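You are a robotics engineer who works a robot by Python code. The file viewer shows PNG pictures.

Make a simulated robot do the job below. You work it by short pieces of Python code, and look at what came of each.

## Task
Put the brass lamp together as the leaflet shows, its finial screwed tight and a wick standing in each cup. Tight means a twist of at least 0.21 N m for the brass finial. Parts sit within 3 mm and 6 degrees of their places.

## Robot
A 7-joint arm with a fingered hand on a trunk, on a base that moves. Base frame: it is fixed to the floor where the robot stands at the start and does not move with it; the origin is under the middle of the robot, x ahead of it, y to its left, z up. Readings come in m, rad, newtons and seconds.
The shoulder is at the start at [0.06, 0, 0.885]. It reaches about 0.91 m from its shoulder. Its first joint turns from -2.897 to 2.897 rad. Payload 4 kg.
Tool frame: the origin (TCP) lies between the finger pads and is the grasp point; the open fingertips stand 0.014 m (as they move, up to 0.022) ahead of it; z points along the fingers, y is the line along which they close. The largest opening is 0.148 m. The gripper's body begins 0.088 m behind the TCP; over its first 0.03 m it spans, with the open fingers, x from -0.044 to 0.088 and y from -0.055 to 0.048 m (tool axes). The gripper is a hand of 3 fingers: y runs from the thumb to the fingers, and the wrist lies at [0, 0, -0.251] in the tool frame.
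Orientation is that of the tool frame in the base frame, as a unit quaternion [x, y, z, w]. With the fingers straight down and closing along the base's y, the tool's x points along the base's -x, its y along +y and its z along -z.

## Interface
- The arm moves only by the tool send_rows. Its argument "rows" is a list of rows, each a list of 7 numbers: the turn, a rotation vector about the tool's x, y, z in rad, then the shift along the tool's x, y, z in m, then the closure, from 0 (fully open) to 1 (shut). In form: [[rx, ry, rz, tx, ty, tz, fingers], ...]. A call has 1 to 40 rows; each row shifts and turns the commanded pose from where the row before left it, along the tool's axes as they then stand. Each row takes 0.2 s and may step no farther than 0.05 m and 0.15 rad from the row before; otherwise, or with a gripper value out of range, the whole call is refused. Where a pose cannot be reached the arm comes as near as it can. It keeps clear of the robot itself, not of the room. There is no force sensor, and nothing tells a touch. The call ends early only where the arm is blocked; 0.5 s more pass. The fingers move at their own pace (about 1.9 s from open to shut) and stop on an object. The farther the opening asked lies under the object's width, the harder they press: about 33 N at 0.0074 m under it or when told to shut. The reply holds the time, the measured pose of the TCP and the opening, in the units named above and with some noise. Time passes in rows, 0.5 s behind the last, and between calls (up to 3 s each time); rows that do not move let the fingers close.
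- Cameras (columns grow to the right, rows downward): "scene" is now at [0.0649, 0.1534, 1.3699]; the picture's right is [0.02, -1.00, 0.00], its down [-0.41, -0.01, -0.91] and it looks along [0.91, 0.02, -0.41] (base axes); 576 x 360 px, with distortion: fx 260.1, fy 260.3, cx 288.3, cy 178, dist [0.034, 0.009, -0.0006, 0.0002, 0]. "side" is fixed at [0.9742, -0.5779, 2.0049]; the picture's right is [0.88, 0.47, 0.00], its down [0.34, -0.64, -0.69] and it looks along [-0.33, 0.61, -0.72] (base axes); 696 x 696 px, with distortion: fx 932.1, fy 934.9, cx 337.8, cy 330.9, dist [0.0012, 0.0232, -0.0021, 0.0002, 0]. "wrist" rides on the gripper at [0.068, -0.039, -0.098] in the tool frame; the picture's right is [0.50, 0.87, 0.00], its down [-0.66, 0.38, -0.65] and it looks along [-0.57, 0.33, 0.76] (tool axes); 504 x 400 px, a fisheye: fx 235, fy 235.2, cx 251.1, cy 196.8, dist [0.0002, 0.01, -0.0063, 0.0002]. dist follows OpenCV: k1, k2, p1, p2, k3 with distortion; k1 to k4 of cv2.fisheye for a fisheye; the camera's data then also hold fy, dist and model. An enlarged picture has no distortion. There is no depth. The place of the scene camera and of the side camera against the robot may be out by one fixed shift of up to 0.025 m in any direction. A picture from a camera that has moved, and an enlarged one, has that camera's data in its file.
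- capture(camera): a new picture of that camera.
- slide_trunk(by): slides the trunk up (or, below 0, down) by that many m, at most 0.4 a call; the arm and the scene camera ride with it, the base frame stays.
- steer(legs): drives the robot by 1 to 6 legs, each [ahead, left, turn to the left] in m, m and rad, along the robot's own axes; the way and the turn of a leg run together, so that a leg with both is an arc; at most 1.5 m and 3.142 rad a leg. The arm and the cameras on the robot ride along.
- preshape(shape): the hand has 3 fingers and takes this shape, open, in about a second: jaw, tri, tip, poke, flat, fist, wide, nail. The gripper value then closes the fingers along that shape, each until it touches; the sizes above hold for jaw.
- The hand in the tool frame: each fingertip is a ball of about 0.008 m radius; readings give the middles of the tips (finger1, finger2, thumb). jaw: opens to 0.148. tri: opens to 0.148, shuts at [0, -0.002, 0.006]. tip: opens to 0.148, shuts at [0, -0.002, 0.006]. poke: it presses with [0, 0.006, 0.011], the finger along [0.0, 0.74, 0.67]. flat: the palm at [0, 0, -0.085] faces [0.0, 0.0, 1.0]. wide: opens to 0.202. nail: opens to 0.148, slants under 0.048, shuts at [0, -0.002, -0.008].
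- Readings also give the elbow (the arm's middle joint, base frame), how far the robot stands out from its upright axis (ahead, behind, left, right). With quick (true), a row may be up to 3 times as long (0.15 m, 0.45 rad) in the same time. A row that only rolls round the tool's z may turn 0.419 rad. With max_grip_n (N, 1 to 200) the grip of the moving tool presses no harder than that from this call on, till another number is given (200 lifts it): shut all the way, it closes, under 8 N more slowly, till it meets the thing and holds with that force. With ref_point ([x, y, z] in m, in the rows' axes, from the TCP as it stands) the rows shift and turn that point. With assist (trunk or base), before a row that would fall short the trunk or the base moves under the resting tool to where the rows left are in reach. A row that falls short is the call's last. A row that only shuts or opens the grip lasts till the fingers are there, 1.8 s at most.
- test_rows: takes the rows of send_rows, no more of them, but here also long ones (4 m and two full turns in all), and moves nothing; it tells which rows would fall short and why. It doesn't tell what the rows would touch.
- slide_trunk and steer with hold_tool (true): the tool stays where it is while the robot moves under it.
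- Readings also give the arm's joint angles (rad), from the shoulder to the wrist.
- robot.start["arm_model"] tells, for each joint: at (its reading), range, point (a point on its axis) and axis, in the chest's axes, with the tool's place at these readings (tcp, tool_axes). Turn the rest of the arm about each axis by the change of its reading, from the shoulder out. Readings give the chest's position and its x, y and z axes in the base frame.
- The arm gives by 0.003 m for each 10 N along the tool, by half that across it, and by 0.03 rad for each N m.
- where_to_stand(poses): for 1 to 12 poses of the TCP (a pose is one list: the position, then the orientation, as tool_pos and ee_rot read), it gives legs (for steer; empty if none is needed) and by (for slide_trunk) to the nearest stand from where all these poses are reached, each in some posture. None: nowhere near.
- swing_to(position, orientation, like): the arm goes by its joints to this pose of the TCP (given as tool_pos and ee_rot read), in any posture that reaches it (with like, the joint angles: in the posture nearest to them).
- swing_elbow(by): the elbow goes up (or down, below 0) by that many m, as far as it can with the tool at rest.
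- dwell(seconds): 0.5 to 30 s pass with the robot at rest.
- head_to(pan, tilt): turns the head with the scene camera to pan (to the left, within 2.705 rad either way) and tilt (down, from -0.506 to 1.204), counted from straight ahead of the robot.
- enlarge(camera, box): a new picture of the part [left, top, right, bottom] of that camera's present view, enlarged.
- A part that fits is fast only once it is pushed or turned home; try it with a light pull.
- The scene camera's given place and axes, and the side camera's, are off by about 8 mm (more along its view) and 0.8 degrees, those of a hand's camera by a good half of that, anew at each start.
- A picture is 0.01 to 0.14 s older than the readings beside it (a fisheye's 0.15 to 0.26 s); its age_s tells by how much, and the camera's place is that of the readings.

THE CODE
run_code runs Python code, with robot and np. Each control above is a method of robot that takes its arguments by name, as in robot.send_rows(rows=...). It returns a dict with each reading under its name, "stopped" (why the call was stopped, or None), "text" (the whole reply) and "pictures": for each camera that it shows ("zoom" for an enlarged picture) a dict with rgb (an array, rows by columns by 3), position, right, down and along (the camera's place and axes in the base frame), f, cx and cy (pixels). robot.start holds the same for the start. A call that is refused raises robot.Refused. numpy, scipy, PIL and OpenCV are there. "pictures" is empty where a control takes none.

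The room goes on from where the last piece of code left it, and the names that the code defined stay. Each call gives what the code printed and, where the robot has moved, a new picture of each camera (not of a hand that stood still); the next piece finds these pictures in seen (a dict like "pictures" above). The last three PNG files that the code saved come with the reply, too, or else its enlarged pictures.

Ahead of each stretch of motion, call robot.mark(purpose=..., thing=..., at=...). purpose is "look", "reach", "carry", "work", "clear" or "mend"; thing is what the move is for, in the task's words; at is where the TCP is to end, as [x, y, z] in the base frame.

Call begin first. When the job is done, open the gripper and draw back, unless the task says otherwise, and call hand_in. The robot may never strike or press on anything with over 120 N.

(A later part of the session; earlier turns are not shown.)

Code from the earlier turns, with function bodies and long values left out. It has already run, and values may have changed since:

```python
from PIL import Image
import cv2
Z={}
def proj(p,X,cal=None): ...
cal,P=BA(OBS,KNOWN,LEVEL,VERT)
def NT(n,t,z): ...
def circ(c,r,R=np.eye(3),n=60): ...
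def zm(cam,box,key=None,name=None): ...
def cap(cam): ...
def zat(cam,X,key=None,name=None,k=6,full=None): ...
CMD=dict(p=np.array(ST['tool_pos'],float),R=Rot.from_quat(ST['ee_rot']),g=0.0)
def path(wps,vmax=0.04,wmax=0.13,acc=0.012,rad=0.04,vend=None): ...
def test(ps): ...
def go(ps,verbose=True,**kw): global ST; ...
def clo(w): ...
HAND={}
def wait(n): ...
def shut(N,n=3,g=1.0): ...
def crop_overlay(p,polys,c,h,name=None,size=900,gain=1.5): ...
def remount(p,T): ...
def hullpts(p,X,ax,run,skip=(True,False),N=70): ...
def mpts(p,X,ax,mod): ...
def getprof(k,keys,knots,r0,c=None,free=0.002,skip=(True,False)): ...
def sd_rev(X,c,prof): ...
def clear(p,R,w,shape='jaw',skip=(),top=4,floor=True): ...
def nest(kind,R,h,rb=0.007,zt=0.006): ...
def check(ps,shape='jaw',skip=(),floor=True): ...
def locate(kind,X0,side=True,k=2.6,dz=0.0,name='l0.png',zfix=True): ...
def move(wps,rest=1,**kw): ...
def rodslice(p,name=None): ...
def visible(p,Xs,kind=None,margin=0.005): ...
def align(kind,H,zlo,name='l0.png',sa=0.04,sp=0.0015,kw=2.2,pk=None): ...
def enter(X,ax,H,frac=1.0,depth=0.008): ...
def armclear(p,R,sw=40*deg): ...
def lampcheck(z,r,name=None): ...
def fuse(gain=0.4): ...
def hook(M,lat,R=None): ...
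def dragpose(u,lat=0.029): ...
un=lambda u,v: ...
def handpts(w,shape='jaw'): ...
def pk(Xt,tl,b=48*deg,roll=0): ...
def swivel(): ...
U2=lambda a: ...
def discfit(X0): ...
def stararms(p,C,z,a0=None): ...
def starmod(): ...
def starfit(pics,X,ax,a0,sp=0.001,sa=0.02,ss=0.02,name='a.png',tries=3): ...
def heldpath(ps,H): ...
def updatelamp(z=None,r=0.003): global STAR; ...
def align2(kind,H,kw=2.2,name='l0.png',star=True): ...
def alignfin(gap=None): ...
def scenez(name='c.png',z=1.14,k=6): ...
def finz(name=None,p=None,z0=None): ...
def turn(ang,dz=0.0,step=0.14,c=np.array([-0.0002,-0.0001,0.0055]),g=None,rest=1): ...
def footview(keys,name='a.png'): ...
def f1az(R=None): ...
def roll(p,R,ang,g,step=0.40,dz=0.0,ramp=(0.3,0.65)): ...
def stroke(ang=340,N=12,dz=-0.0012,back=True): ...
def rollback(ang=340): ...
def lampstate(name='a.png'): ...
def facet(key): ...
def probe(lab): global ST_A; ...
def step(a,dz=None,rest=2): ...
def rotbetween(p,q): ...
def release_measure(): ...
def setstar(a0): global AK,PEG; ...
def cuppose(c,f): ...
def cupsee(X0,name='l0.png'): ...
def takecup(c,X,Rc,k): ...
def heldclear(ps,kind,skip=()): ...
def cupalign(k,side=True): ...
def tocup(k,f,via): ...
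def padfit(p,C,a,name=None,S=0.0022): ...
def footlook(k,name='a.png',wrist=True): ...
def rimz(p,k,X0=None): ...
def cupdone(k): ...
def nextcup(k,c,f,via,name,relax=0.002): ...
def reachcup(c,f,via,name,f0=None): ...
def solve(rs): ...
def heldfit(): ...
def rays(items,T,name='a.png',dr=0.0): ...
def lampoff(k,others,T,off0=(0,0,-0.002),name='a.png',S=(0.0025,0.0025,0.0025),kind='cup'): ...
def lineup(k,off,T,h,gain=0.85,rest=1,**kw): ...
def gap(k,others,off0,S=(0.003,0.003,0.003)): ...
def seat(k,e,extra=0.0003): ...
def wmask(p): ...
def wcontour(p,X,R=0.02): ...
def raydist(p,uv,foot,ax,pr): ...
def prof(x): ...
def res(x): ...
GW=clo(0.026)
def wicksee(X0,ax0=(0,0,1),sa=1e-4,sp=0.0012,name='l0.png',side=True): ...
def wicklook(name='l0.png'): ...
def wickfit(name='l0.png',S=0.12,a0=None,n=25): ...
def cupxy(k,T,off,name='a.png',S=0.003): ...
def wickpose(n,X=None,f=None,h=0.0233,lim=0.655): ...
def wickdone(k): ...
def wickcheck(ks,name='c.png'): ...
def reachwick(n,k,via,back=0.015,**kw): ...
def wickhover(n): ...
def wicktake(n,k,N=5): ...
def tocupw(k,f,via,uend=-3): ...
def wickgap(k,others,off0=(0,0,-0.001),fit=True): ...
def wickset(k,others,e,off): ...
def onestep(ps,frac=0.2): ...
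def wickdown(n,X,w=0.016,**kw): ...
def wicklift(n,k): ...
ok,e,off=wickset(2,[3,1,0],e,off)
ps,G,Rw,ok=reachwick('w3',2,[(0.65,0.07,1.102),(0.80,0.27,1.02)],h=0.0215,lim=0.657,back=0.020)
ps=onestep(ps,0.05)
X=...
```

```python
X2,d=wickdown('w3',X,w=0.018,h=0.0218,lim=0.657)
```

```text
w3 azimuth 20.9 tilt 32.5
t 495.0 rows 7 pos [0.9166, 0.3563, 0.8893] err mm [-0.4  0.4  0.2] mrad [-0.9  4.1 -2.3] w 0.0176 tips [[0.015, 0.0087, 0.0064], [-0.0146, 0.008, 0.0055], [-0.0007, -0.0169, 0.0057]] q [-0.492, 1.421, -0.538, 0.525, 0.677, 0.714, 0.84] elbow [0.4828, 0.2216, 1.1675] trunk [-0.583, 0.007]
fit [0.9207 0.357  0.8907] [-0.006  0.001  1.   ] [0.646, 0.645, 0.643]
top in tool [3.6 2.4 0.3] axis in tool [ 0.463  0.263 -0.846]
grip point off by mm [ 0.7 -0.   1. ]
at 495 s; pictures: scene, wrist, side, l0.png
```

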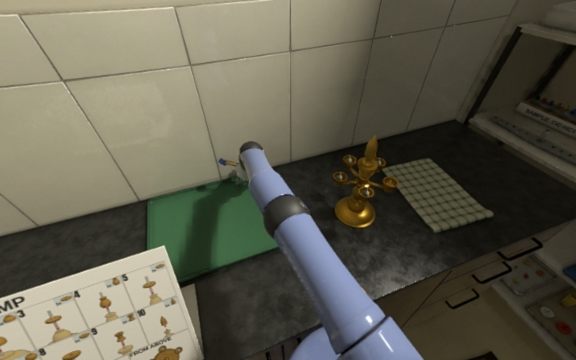

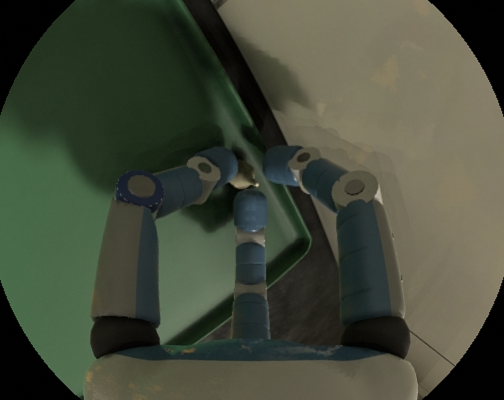

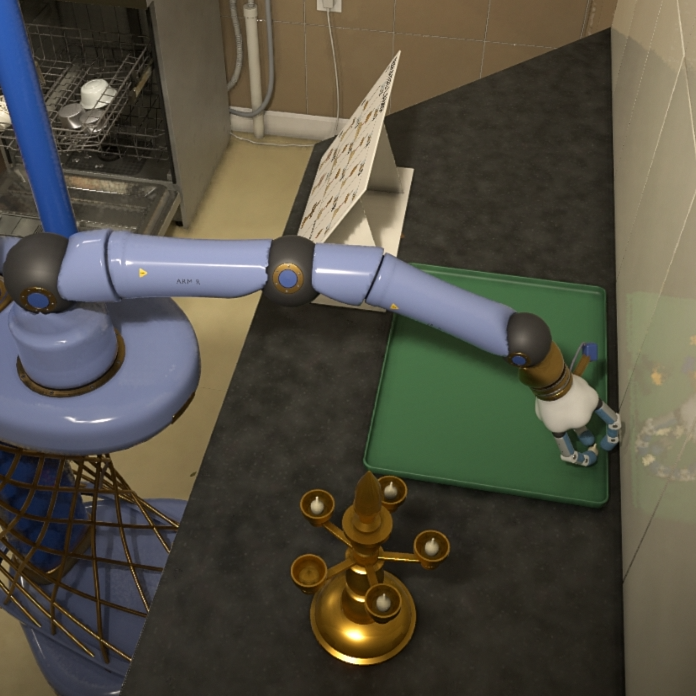

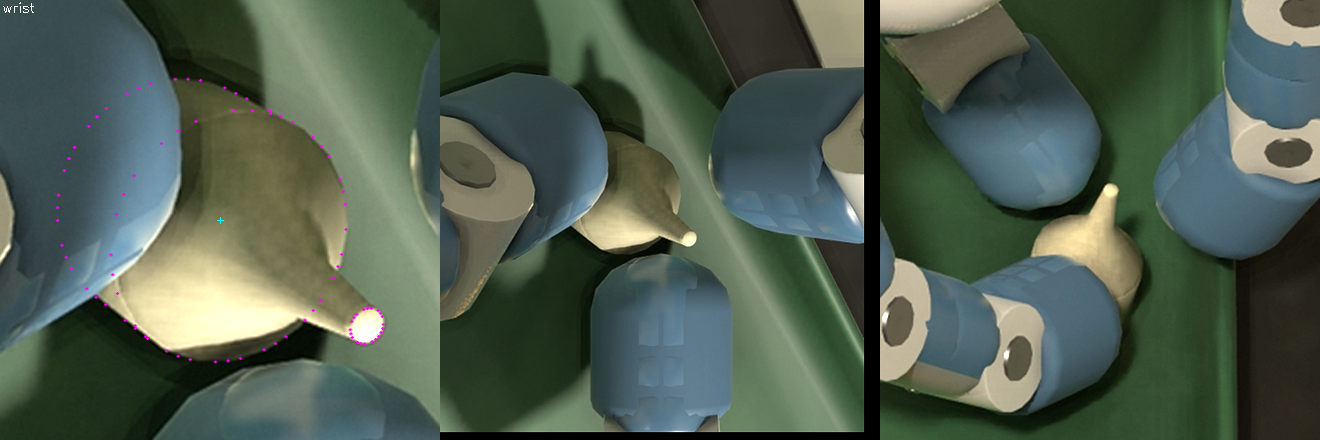

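```python
shut(5,n=2); GC0=np.array([0.0002,0.0002,0.006]); okw=wicklift('w3',3); print(okw); w,s,T=wicklook('l1.png')
```

```text
t 496.1 rows 2 pos [0.9166, 0.3563, 0.8898] err mm [-0.4  0.4  0.7] mrad [-0.9  4.1 -2.3] w 0.0061 tips [[0.0064, 0.0043, 0.0048], [-0.0079, 0.0048, 0.0049], [0.0007, -0.0089, 0.0042]] q [-0.494, 1.419, -0.538, 0.527, 0.677, 0.714, 0.838] elbow [0.485, 0.2216, 1.1677] trunk [-0.583, 0.007]
t 497.4 rows 5 pos [0.9125, 0.3543, 0.9074] err mm [-0.5 -0.1 -0.5] mrad [-0.9  4.1 -2.3] w 0.0048 tips [[0.0082, 0.0035, 0.0055], [-0.0079, 0.0048, 0.0049], [0.0007, -0.0089, 0.0042]] q [-0.513, 1.346, -0.524, 0.627, 0.679, 0.698, 0.803] elbow [0.4795, 0.2242, 1.1908] trunk [-0.583, 0.007]
wick in hand: top [ 0.1  0.  -0.4] axis [ 0.007 -0.004 -1.   ] [np.float64(0.68), np.float64(0.68), np.float64(0.68), np.float64(0.68)]
True
at 497 s; pictures: scene, wrist, side, l0.png, l1.png
```

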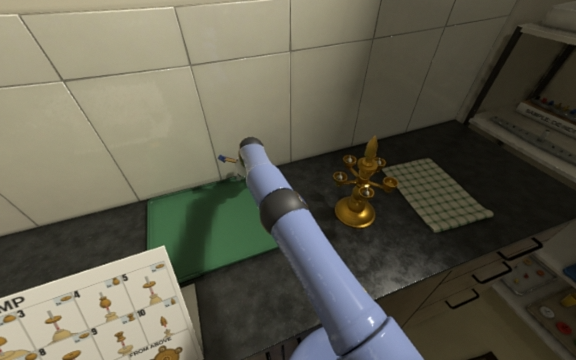

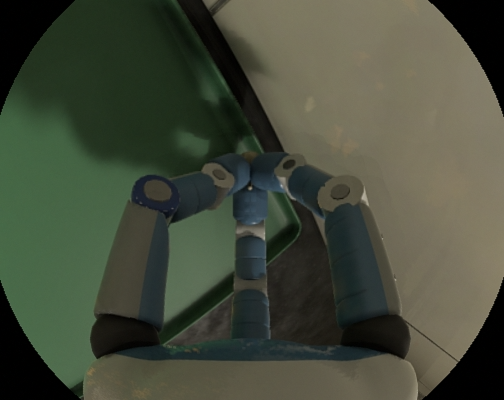

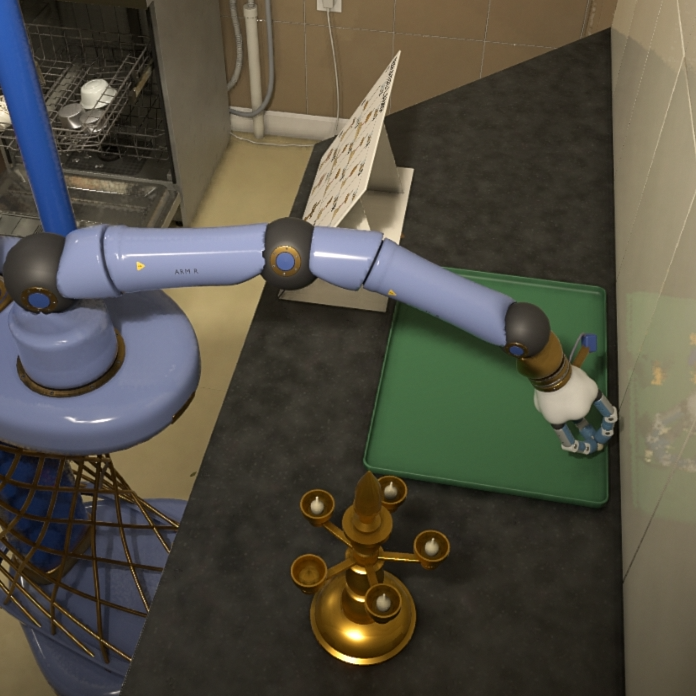

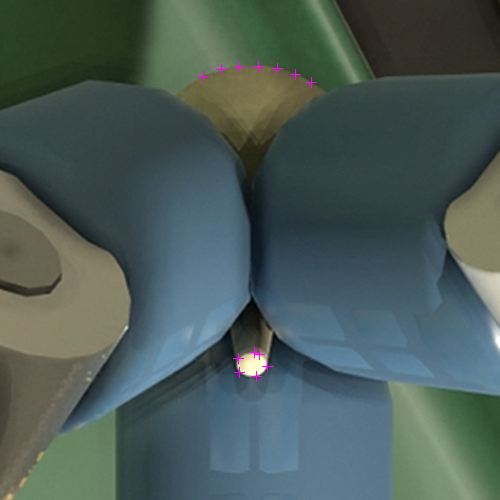

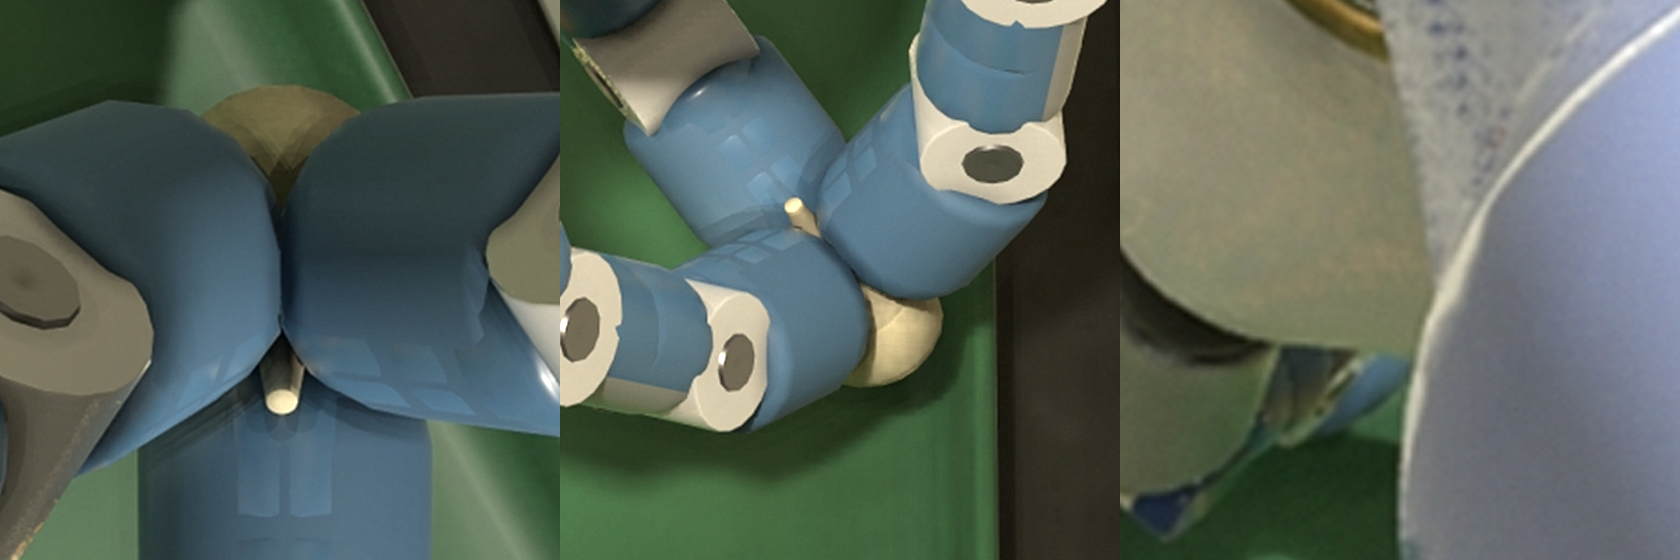

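```python
ps,ok=tocupw(3,118,[(0.775,0.255,1.03),(0.595,0.06,1.105),(0.605,-0.09,1.105)],uend=2)
if ok: go(ps); fuse(); e,off=wickgap(3,[4,2,1])
```

```text
rows 28 reach 0.648 [('wall', (14.2, 'f1.1', 0)), ('L_cup3', (15.6, 'f2.0', 25)), ('L_fin', (19.2, 'palm', 25)), ('L_dish', (28.8, 'f1.1', 25)), ('rim', (31.9, 'f2.0', 0))]
held part clears 23.4 ('L_pad3', 25)
every row is in reach
fingertips at the last pose, as now bent (base frame): [[0.682, -0.095, 1.073], [0.696, -0.103, 1.073], [0.682, -0.11, 1.073]]
t 503.3 rows 28 pos [0.6853, -0.1028, 1.0766] err mm [-2.   0.1 -2.2] mrad [ 5.8 -1.6  3.5] w 0.0044 tips [[0.0073, 0.0042, 0.0044], [-0.0068, 0.0041, 0.0054], [-0.0001, -0.008, 0.0055]] q [0.063, 0.646, -0.452, 1.309, 0.284, 1.258, -1.539] elbow [0.4053, 0.0445, 1.3997] trunk [-0.583, 0.007]
resync [-1.4 -0.2 -1.5] [ 6.4 -2.4  2.4]
wick in hand: top [ 0.2  0.3 -0.1] axis [ 0.014  0.019 -1.   ] [np.float64(0.74), np.float64(0.74), np.float64(0.74), np.float64(0.74)]
lamp offset [ 0.4 -0.6 -1.1] score 0.71 [41, 120, 120]
cup 3 shift [-0.4  0.8  0. ] score 0.6 98 foot to floor [  1.4   0.5 -15.6] axis [0.005 0.019]
at 503 s; pictures: scene, wrist, side, l1.png, b.png, a.png
```

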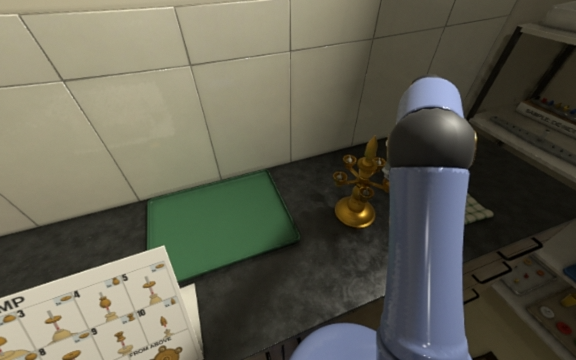

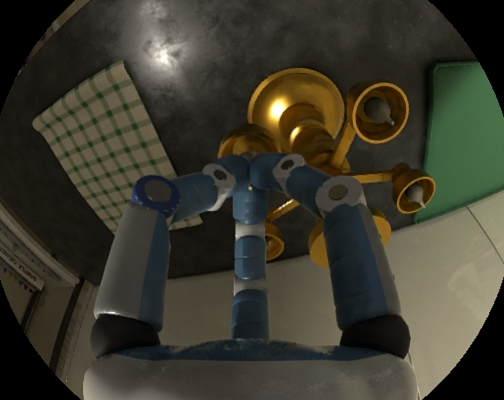

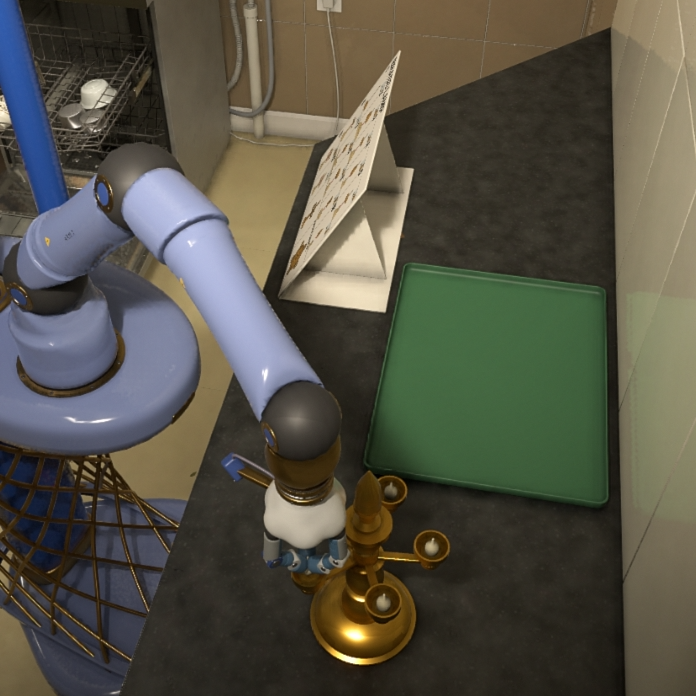

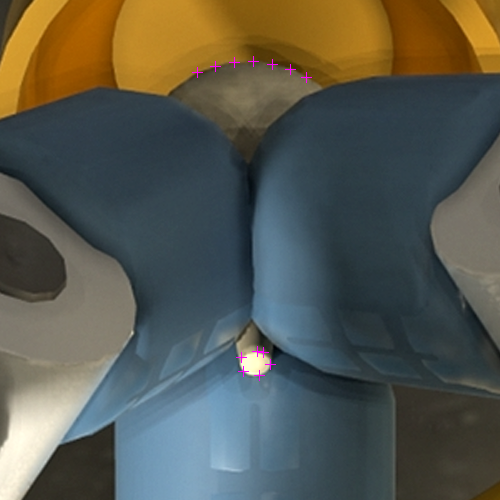

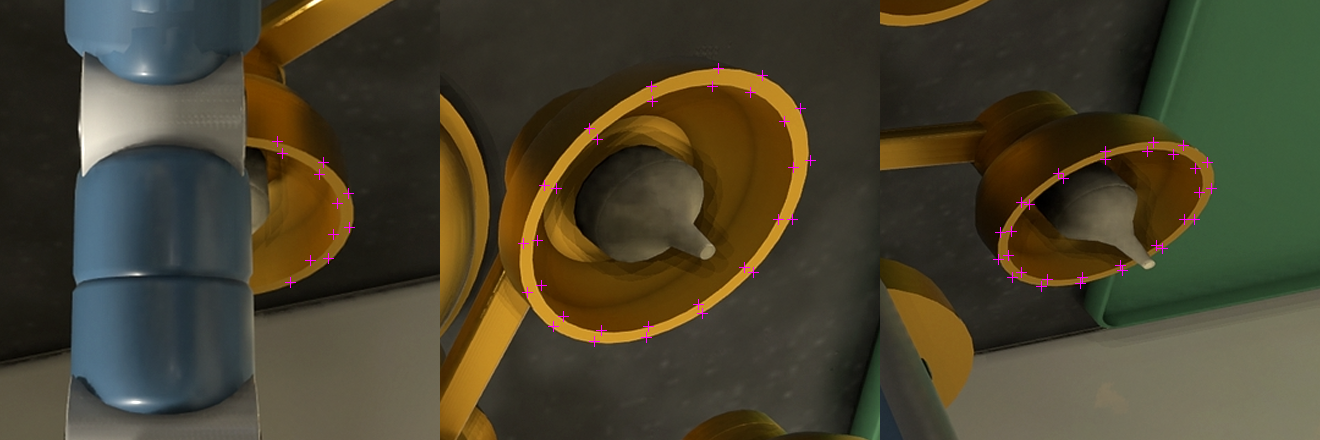

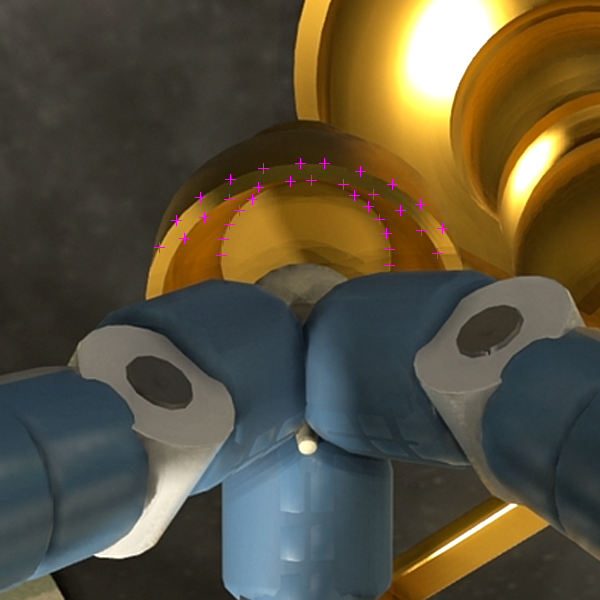

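```python
ok,e,off=wickset(3,[4,2,1],e,off)
```

```text
t 504.3 rows 5 pos [0.6888, -0.1018, 1.0653] err mm [ 0.9  0.8 -0.4] mrad [ 4.5 -1.1  3.1] w 0.0045 tips [[0.0073, 0.0042, 0.0044], [-0.0068, 0.0041, 0.0054], [-0.0001, -0.008, 0.0055]] q [0.066, 0.661, -0.445, 1.319, 0.288, 1.232, -1.541] elbow [0.4084, 0.049, 1.3924] trunk [-0.583, 0.007]
lamp offset [ 0.4  0.  -2. ] score 0.7 [39, 120, 120]
cup 3 shift [-0.4  0.8  0. ] score 0.49 70 foot to floor [-0.6  0.4 -4.2] axis [0.005 0.019]
t 505.2 rows 4 pos [0.6872, -0.1016, 1.0629] err mm [-0.3  0.7  1.5] mrad [ 6.5 -1.6  3. ] w 0.0045 tips [[0.0072, 0.0026, 0.0053], [-0.0068, 0.0041, 0.0054], [-0.0001, -0.008, 0.0055]] q [0.066, 0.661, -0.445, 1.33, 0.29, 1.222, -1.543] elbow [0.4084, 0.049, 1.3924] trunk [-0.583, 0.007]
lamp offset [ 0.1  0.2 -1.2] score 0.72 [40, 120, 120]
cup 3 shift [-0.5  0.8  0. ] score 0.48 50 foot to floor [-0.1  0.3 -0.3] axis [0.005 0.018]
t 506.1 rows 1 pos [0.6864, -0.1021, 1.0609] err mm [-1.1  0.2 -0.5] mrad [ 4.5 -1.1  3.1] w 0.0089 tips [[0.0093, 0.004, 0.0053], [-0.0091, 0.0054, 0.0059], [-0.0004, -0.0109, 0.0056]] q [0.066, 0.661, -0.443, 1.332, 0.29, 1.22, -1.543] elbow [0.4084, 0.049, 1.3924] trunk [-0.583, 0.007]
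at 506 s; pictures: scene, wrist, side, b.png, a.png, l1.png
```

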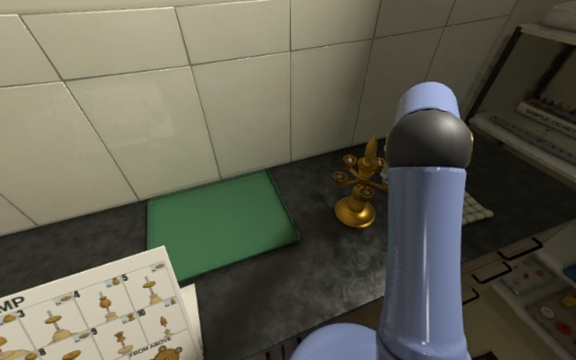

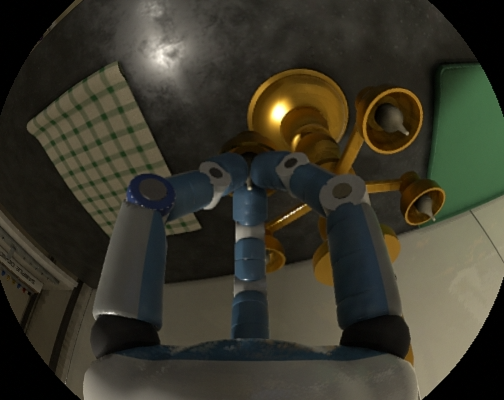

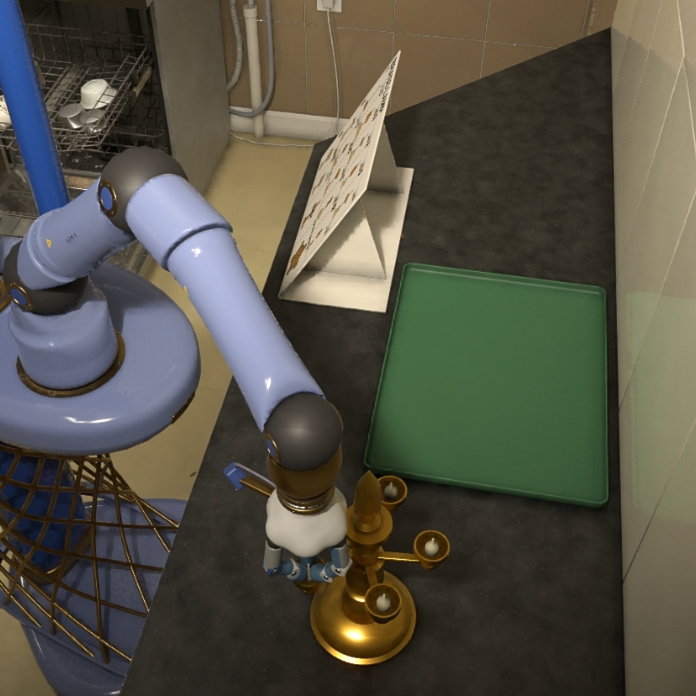

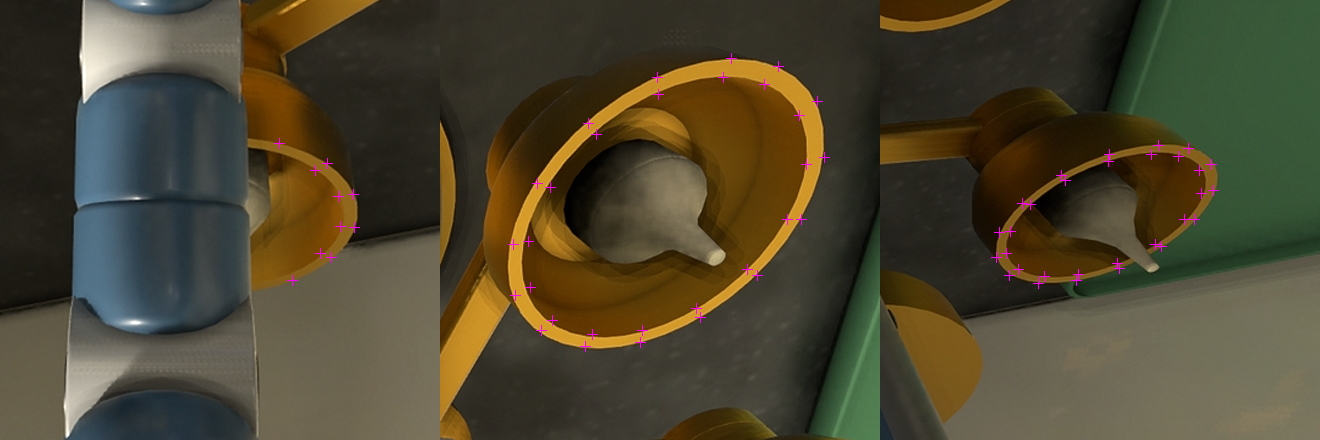

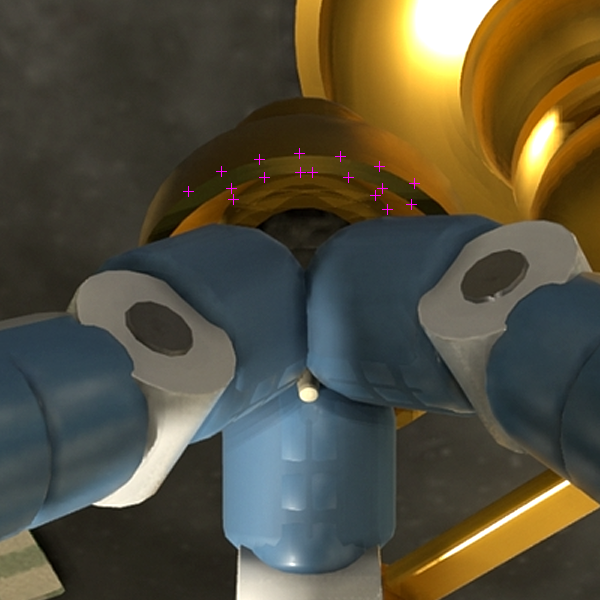

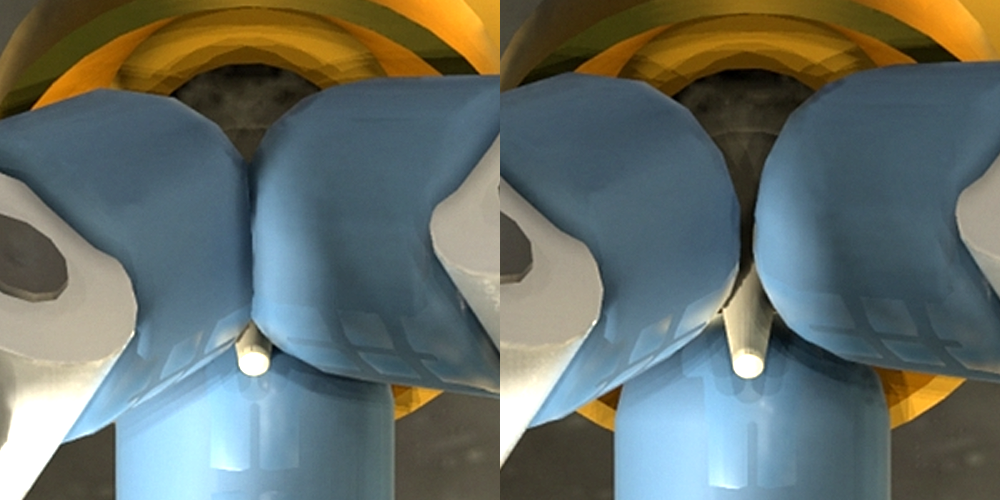

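```python
wickdone(3); p0=CMD['p'].copy(); R0=CMD['R']; end=np.array([0.53,-0.15,1.15])
ps=path([(p0+[0,0,0.03],R0,CMD['g'],0.010),(p0+[-0.06,-0.04,0.06],R0,CMD['g']),(end,R0,CMD['g'])],vmax=0.03,acc=0.004,rad=0.03)
ps=[(p,R,clo(0.014) if p[2]-p0[2]<0.006 else (GW if np.linalg.norm(p[:2]-p0[:2])<0.05 else 0.0)) for p,R,g in ps]; ps+=[ps[-1]]*3
print([(round((p[2]-p0[2])*1e3,1),round(g,2)) for p,R,g in ps]); m=check(ps[3:]); r=test(ps)
if 'every row' in r['text'] and m>3:
    robot.mark(purpose="clear", thing="brass lamp", at=list(map(float,end))); go(ps,max_grip_n=200)
    for k in range(5): rimz(zat('side',PEG[k]+[0,0,0.03],'vs',k=6),k)
    wickcheck([0,1,2,3,4])
    c=zat('scene',np.r_[P['rodtop'][:2],1.03],'vc',k=2.8); s=zat('side',np.r_[P['rodtop'][:2],1.03],'vs',k=3)
    Image.fromarray(np.hstack([crop_overlay(p,[],proj(p,np.r_[P['rodtop'][:2],1.02]),np.ptp(proj(p,circ(np.r_[P['rodtop'][:2],1.02],0.15))[:,0])/2,size=850,gain=1.5) for p in (c,s)])).save('a.png')
```

```text
[(np.float64(3.8), 0.91), (np.float64(11.7), 0.82), (np.float64(21.3), 0.82), (np.float64(29.0), 0.82), (np.float64(35.5), 0.82), (np.float64(41.9), 0.82), (np.float64(49.8), 0.82), (np.float64(58.6), 0.0), (np.float64(66.9), 0.0), (np.float64(73.3), 0.0), (np.float64(78.6), 0.0), (np.float64(82.8), 0.0), (np.float64(85.8), 0.0), (np.float64(87.8), 0.0), (np.float64(88.6), 0.0), (np.float64(88.6), 0.0), (np.float64(88.6), 0.0), (np.float64(88.6), 0.0)]
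rows 15 reach 0.5711 [('L_wick3', (18.8, 'f2.0', 0)), ('L_fin', (26.1, 'palm', 0)), ('L_cup3', (27.1, 'f2.0', 0)), ('L_dish', (31.4, 'f2.1', 0)), ('L_pad3', (89.4, 'f2.0', 4))]
every row is in reach
fingertips at the last pose, as now bent (base frame): [[0.525, -0.141, 1.145], [0.54, -0.15, 1.145], [0.524, -0.159, 1.145]]
t 509.8 rows 18 pos [0.5298, -0.1501, 1.1497] err mm [-0.2 -0.1 -0.3] mrad [ 4.5 -1.1  3.1] w 0.147 tips [[0.0715, 0.0411, 0.0044], [-0.0714, 0.0406, 0.0063], [-0.0002, -0.0823, 0.0056]] q [0.098, 0.227, -0.564, 1.705, 0.129, 1.253, -1.703] elbow [0.2849, 0.0473, 1.4707] trunk [-0.583, 0.007]
cup 0 rim: side offset mm -0.48 height mm -0.86 score 0.89
cup 1 rim: side offset mm 0.05 height mm -0.26 score 0.67
cup 2 rim: side offset mm 0.21 height mm -1.6 score 0.89
cup 3 rim: side offset mm -0.14 height mm 0.02 score 0.88
cup 4 rim: side offset mm -0.61 height mm -1.59 score 0.78
fit [ 0.7999 -0.0054  1.0619] [-0.002 -0.011  1.   ] [0.83, 0.829]
wick 0 off the cup centre, mm [0.2 0.6 0. ] lean [-0.002 -0.011]
fit [0.7228 0.0427 1.0621] [ 0.001 -0.021  1.   ] [0.793, 0.791]
wick 1 off the cup centre, mm [0.7 0.8 0. ] lean [ 0.001 -0.021]
fit [ 0.6526 -0.0189  1.0631] [ 0.    -0.002  1.   ] [0.819, 0.818]
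wick 2 off the cup centre, mm [-0.1 -0.   0. ] lean [ 0.    -0.002]
fit [ 0.6871 -0.1029  1.0627] [ 0.    -0.006  1.   ] [0.821, 0.819]
wick 3 off the cup centre, mm [-0.  -0.4  0. ] lean [ 0.    -0.006]
fit [ 0.7803 -0.0963  1.0623] [-0.    -0.011  1.   ] [0.807, 0.807]
wick 4 off the cup centre, mm [ 0.9 -0.3  0. ] lean [-0.    -0.011]
at 510 s; pictures: scene, wrist, side, t.png, c.png, a.png
```

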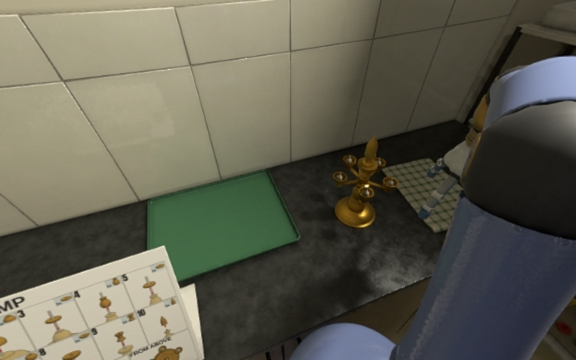

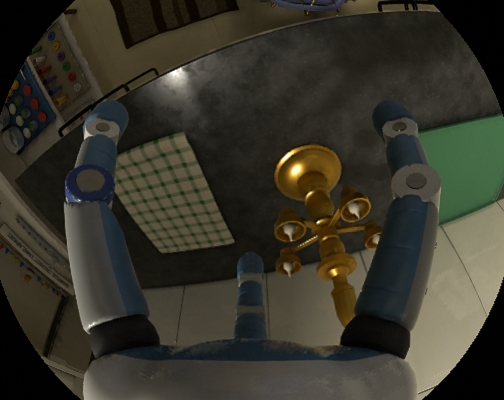

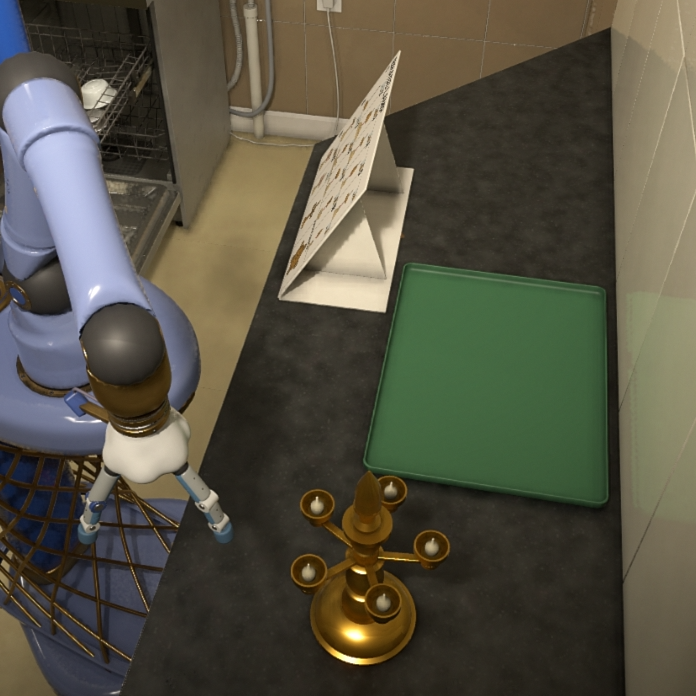

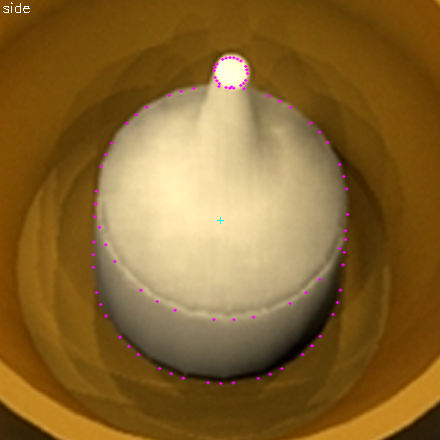

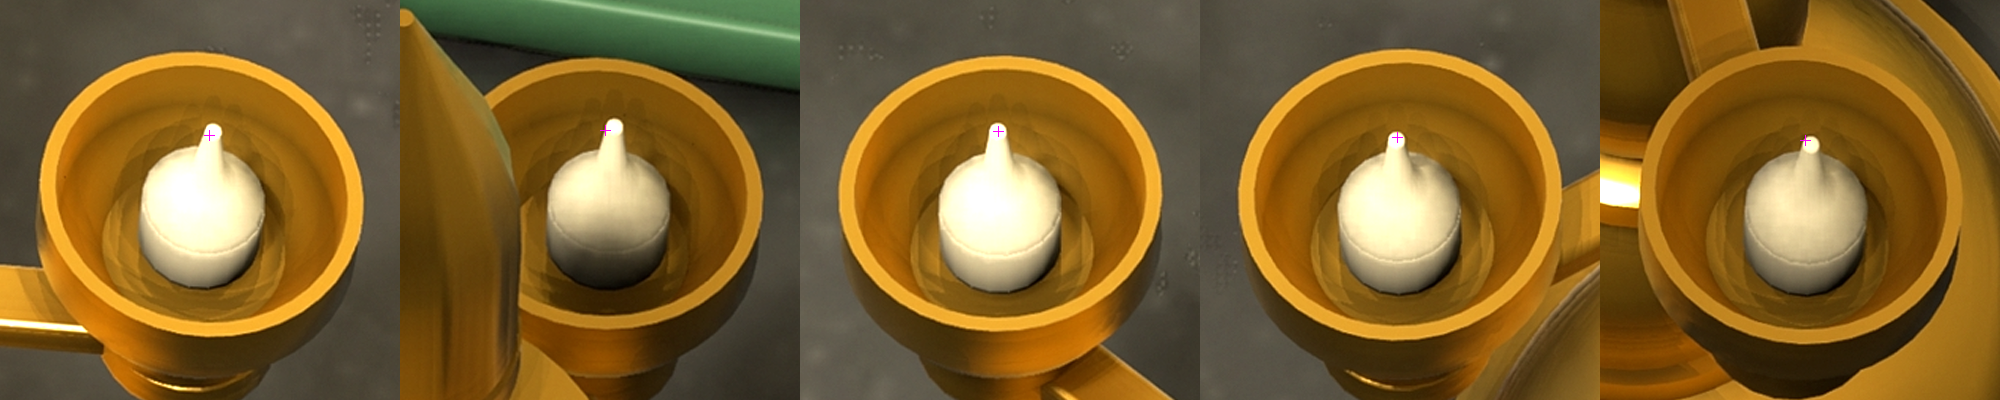

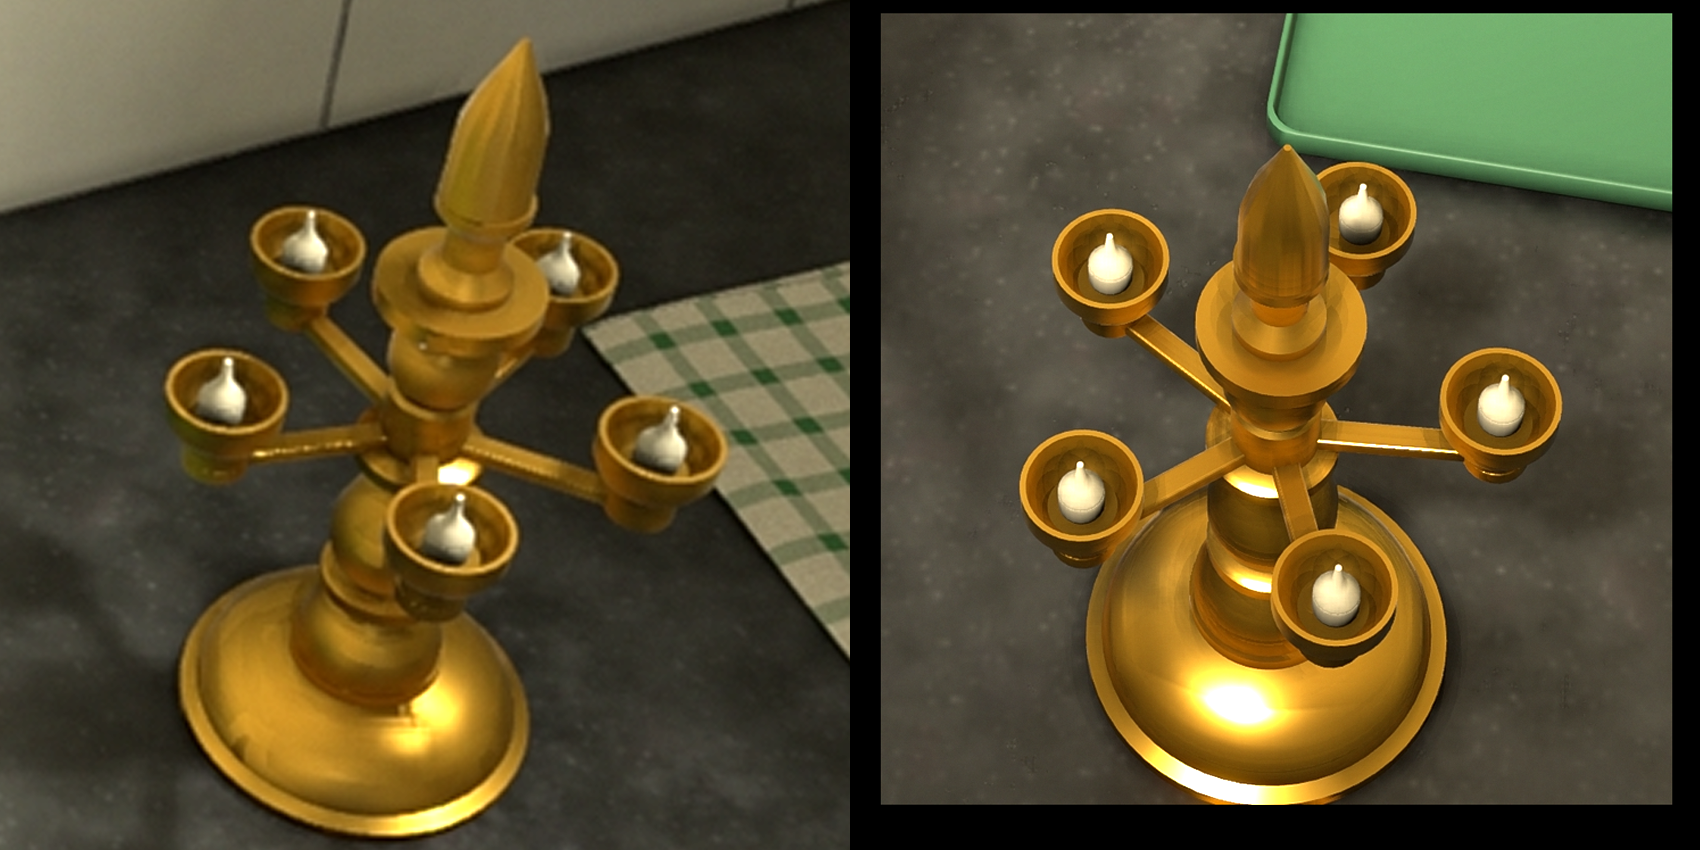

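```python
print([k for k in Z.keys()][:200])
a=zm('scene',[0,235,205,360],'lf2'); Image.fromarray(a['rgb']).save('a.png')
w=zat('wrist',np.r_[P['rodtop'][:2],1.03],'vw',k=2.4); Image.fromarray(cv2.resize(w['rgb'],None,fx=1.5,fy=1.5)).save('b.png')
st=robot.start['pictures']; Image.fromarray(np.hstack([st['side']['rgb'],cap('side')['rgb']])).save('c.png')
```

```text
['a', 'b', 'c', 's1', 's2', 's3', 'd', 'e', 'f', 'w1', 'w2', 'g', 'S0', 'C0', 'W0', 'h', 's4', 'w3', 'w4', 's5', 'w5', 'i', 's10', 's11', 's12', 's13', 'w10', 'w11', 'w12', 's20', 's21', 's22', 's23', 'w20', 'w21', 'w22', 'hand', 'w30', 'w31', 'w32', 'w33', 't1', 't2', 'w34', 'w35', 'w36', 'w37', 't3', 'w38', 't4', 'w39', 's30', 't5', 'w40', 't6', 'w41', 't7', 'w42', 'w43', 'w44', 't8', 'w45', 't9', 'vs', 'vw', 's31', 'ws1', 'ws2', 't10', 'ws3', 'w46', 'ws4', 'ws5', 'w50', 'w51', 'w52', 'w53', 'w54', 'w55', 'thread', 'w60', 't11', 'f_s', 't12', 'w61', 'sc', 'sc_hover', 's_th0', 's_th1', 's_th2', 's_th3', 'sc3', 's_th4', 'sc4', 'fa0', 'fa1', 's_th5', 'fa2', 'sc6', 's_th6', 'fa', 's_th7', 's_t1', 's_t2', 's_t3', 'cE', 'cD', 'vw2', 'c0a', 'c0b', 'vw3', 'vw1', 'vw4', 'vw0', 'sw1', 'sw2', 'sw3', 'sw4', 'cw1', 'cw2', 'cw3', 'cw4', 'vc', 'vk']
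at 510 s; pictures: a.png, b.png, c.png
```

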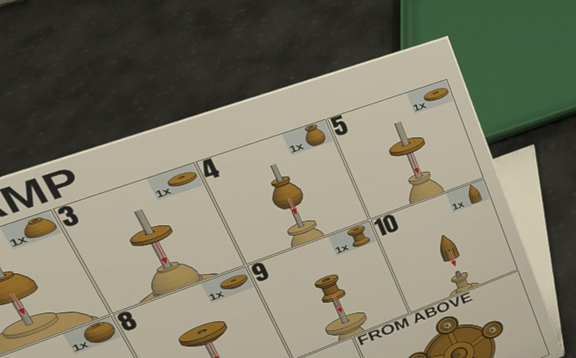

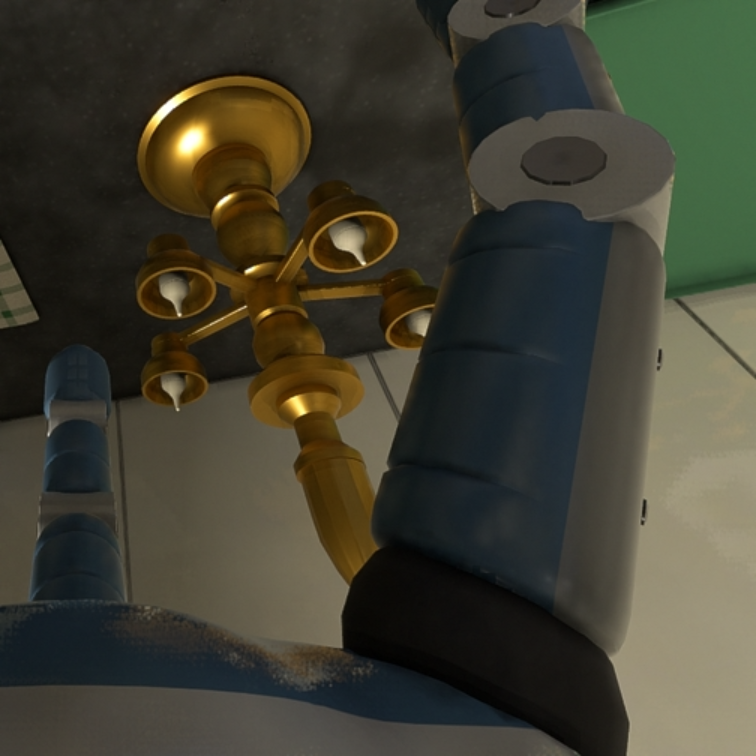

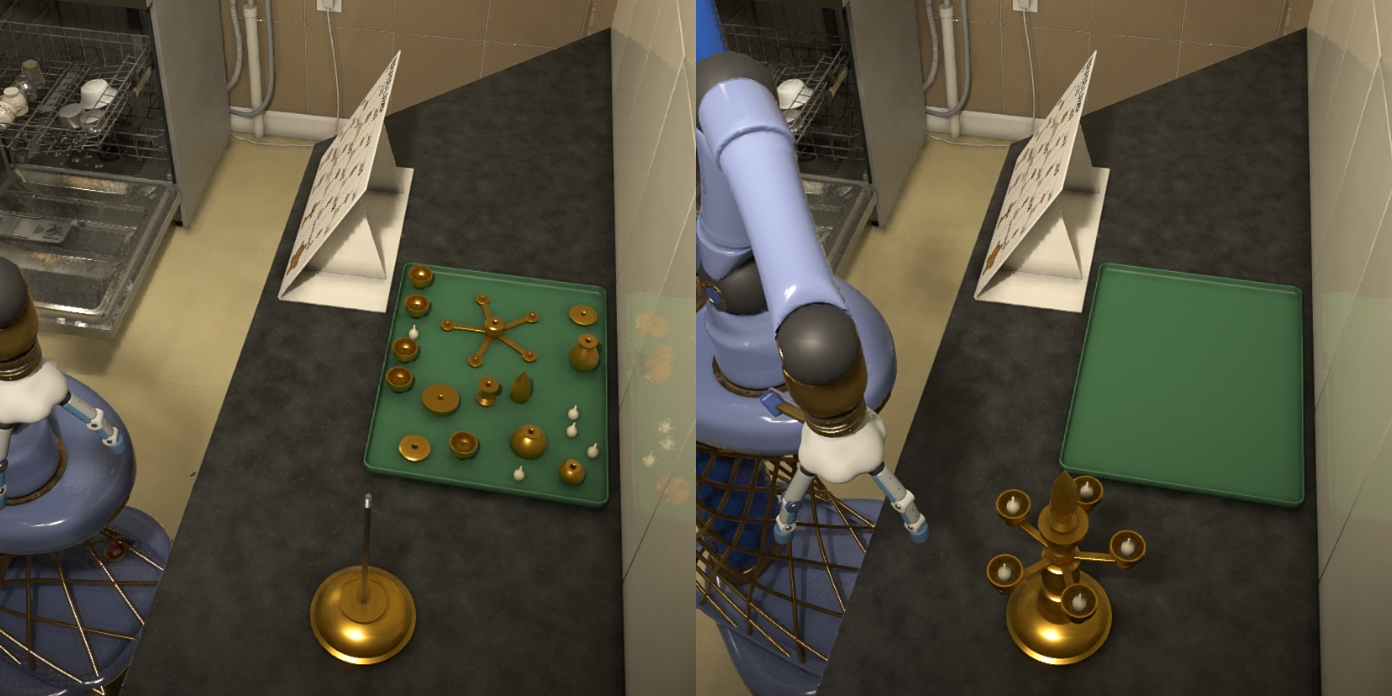

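Request:
hand_in()

```text
Handed in.
```

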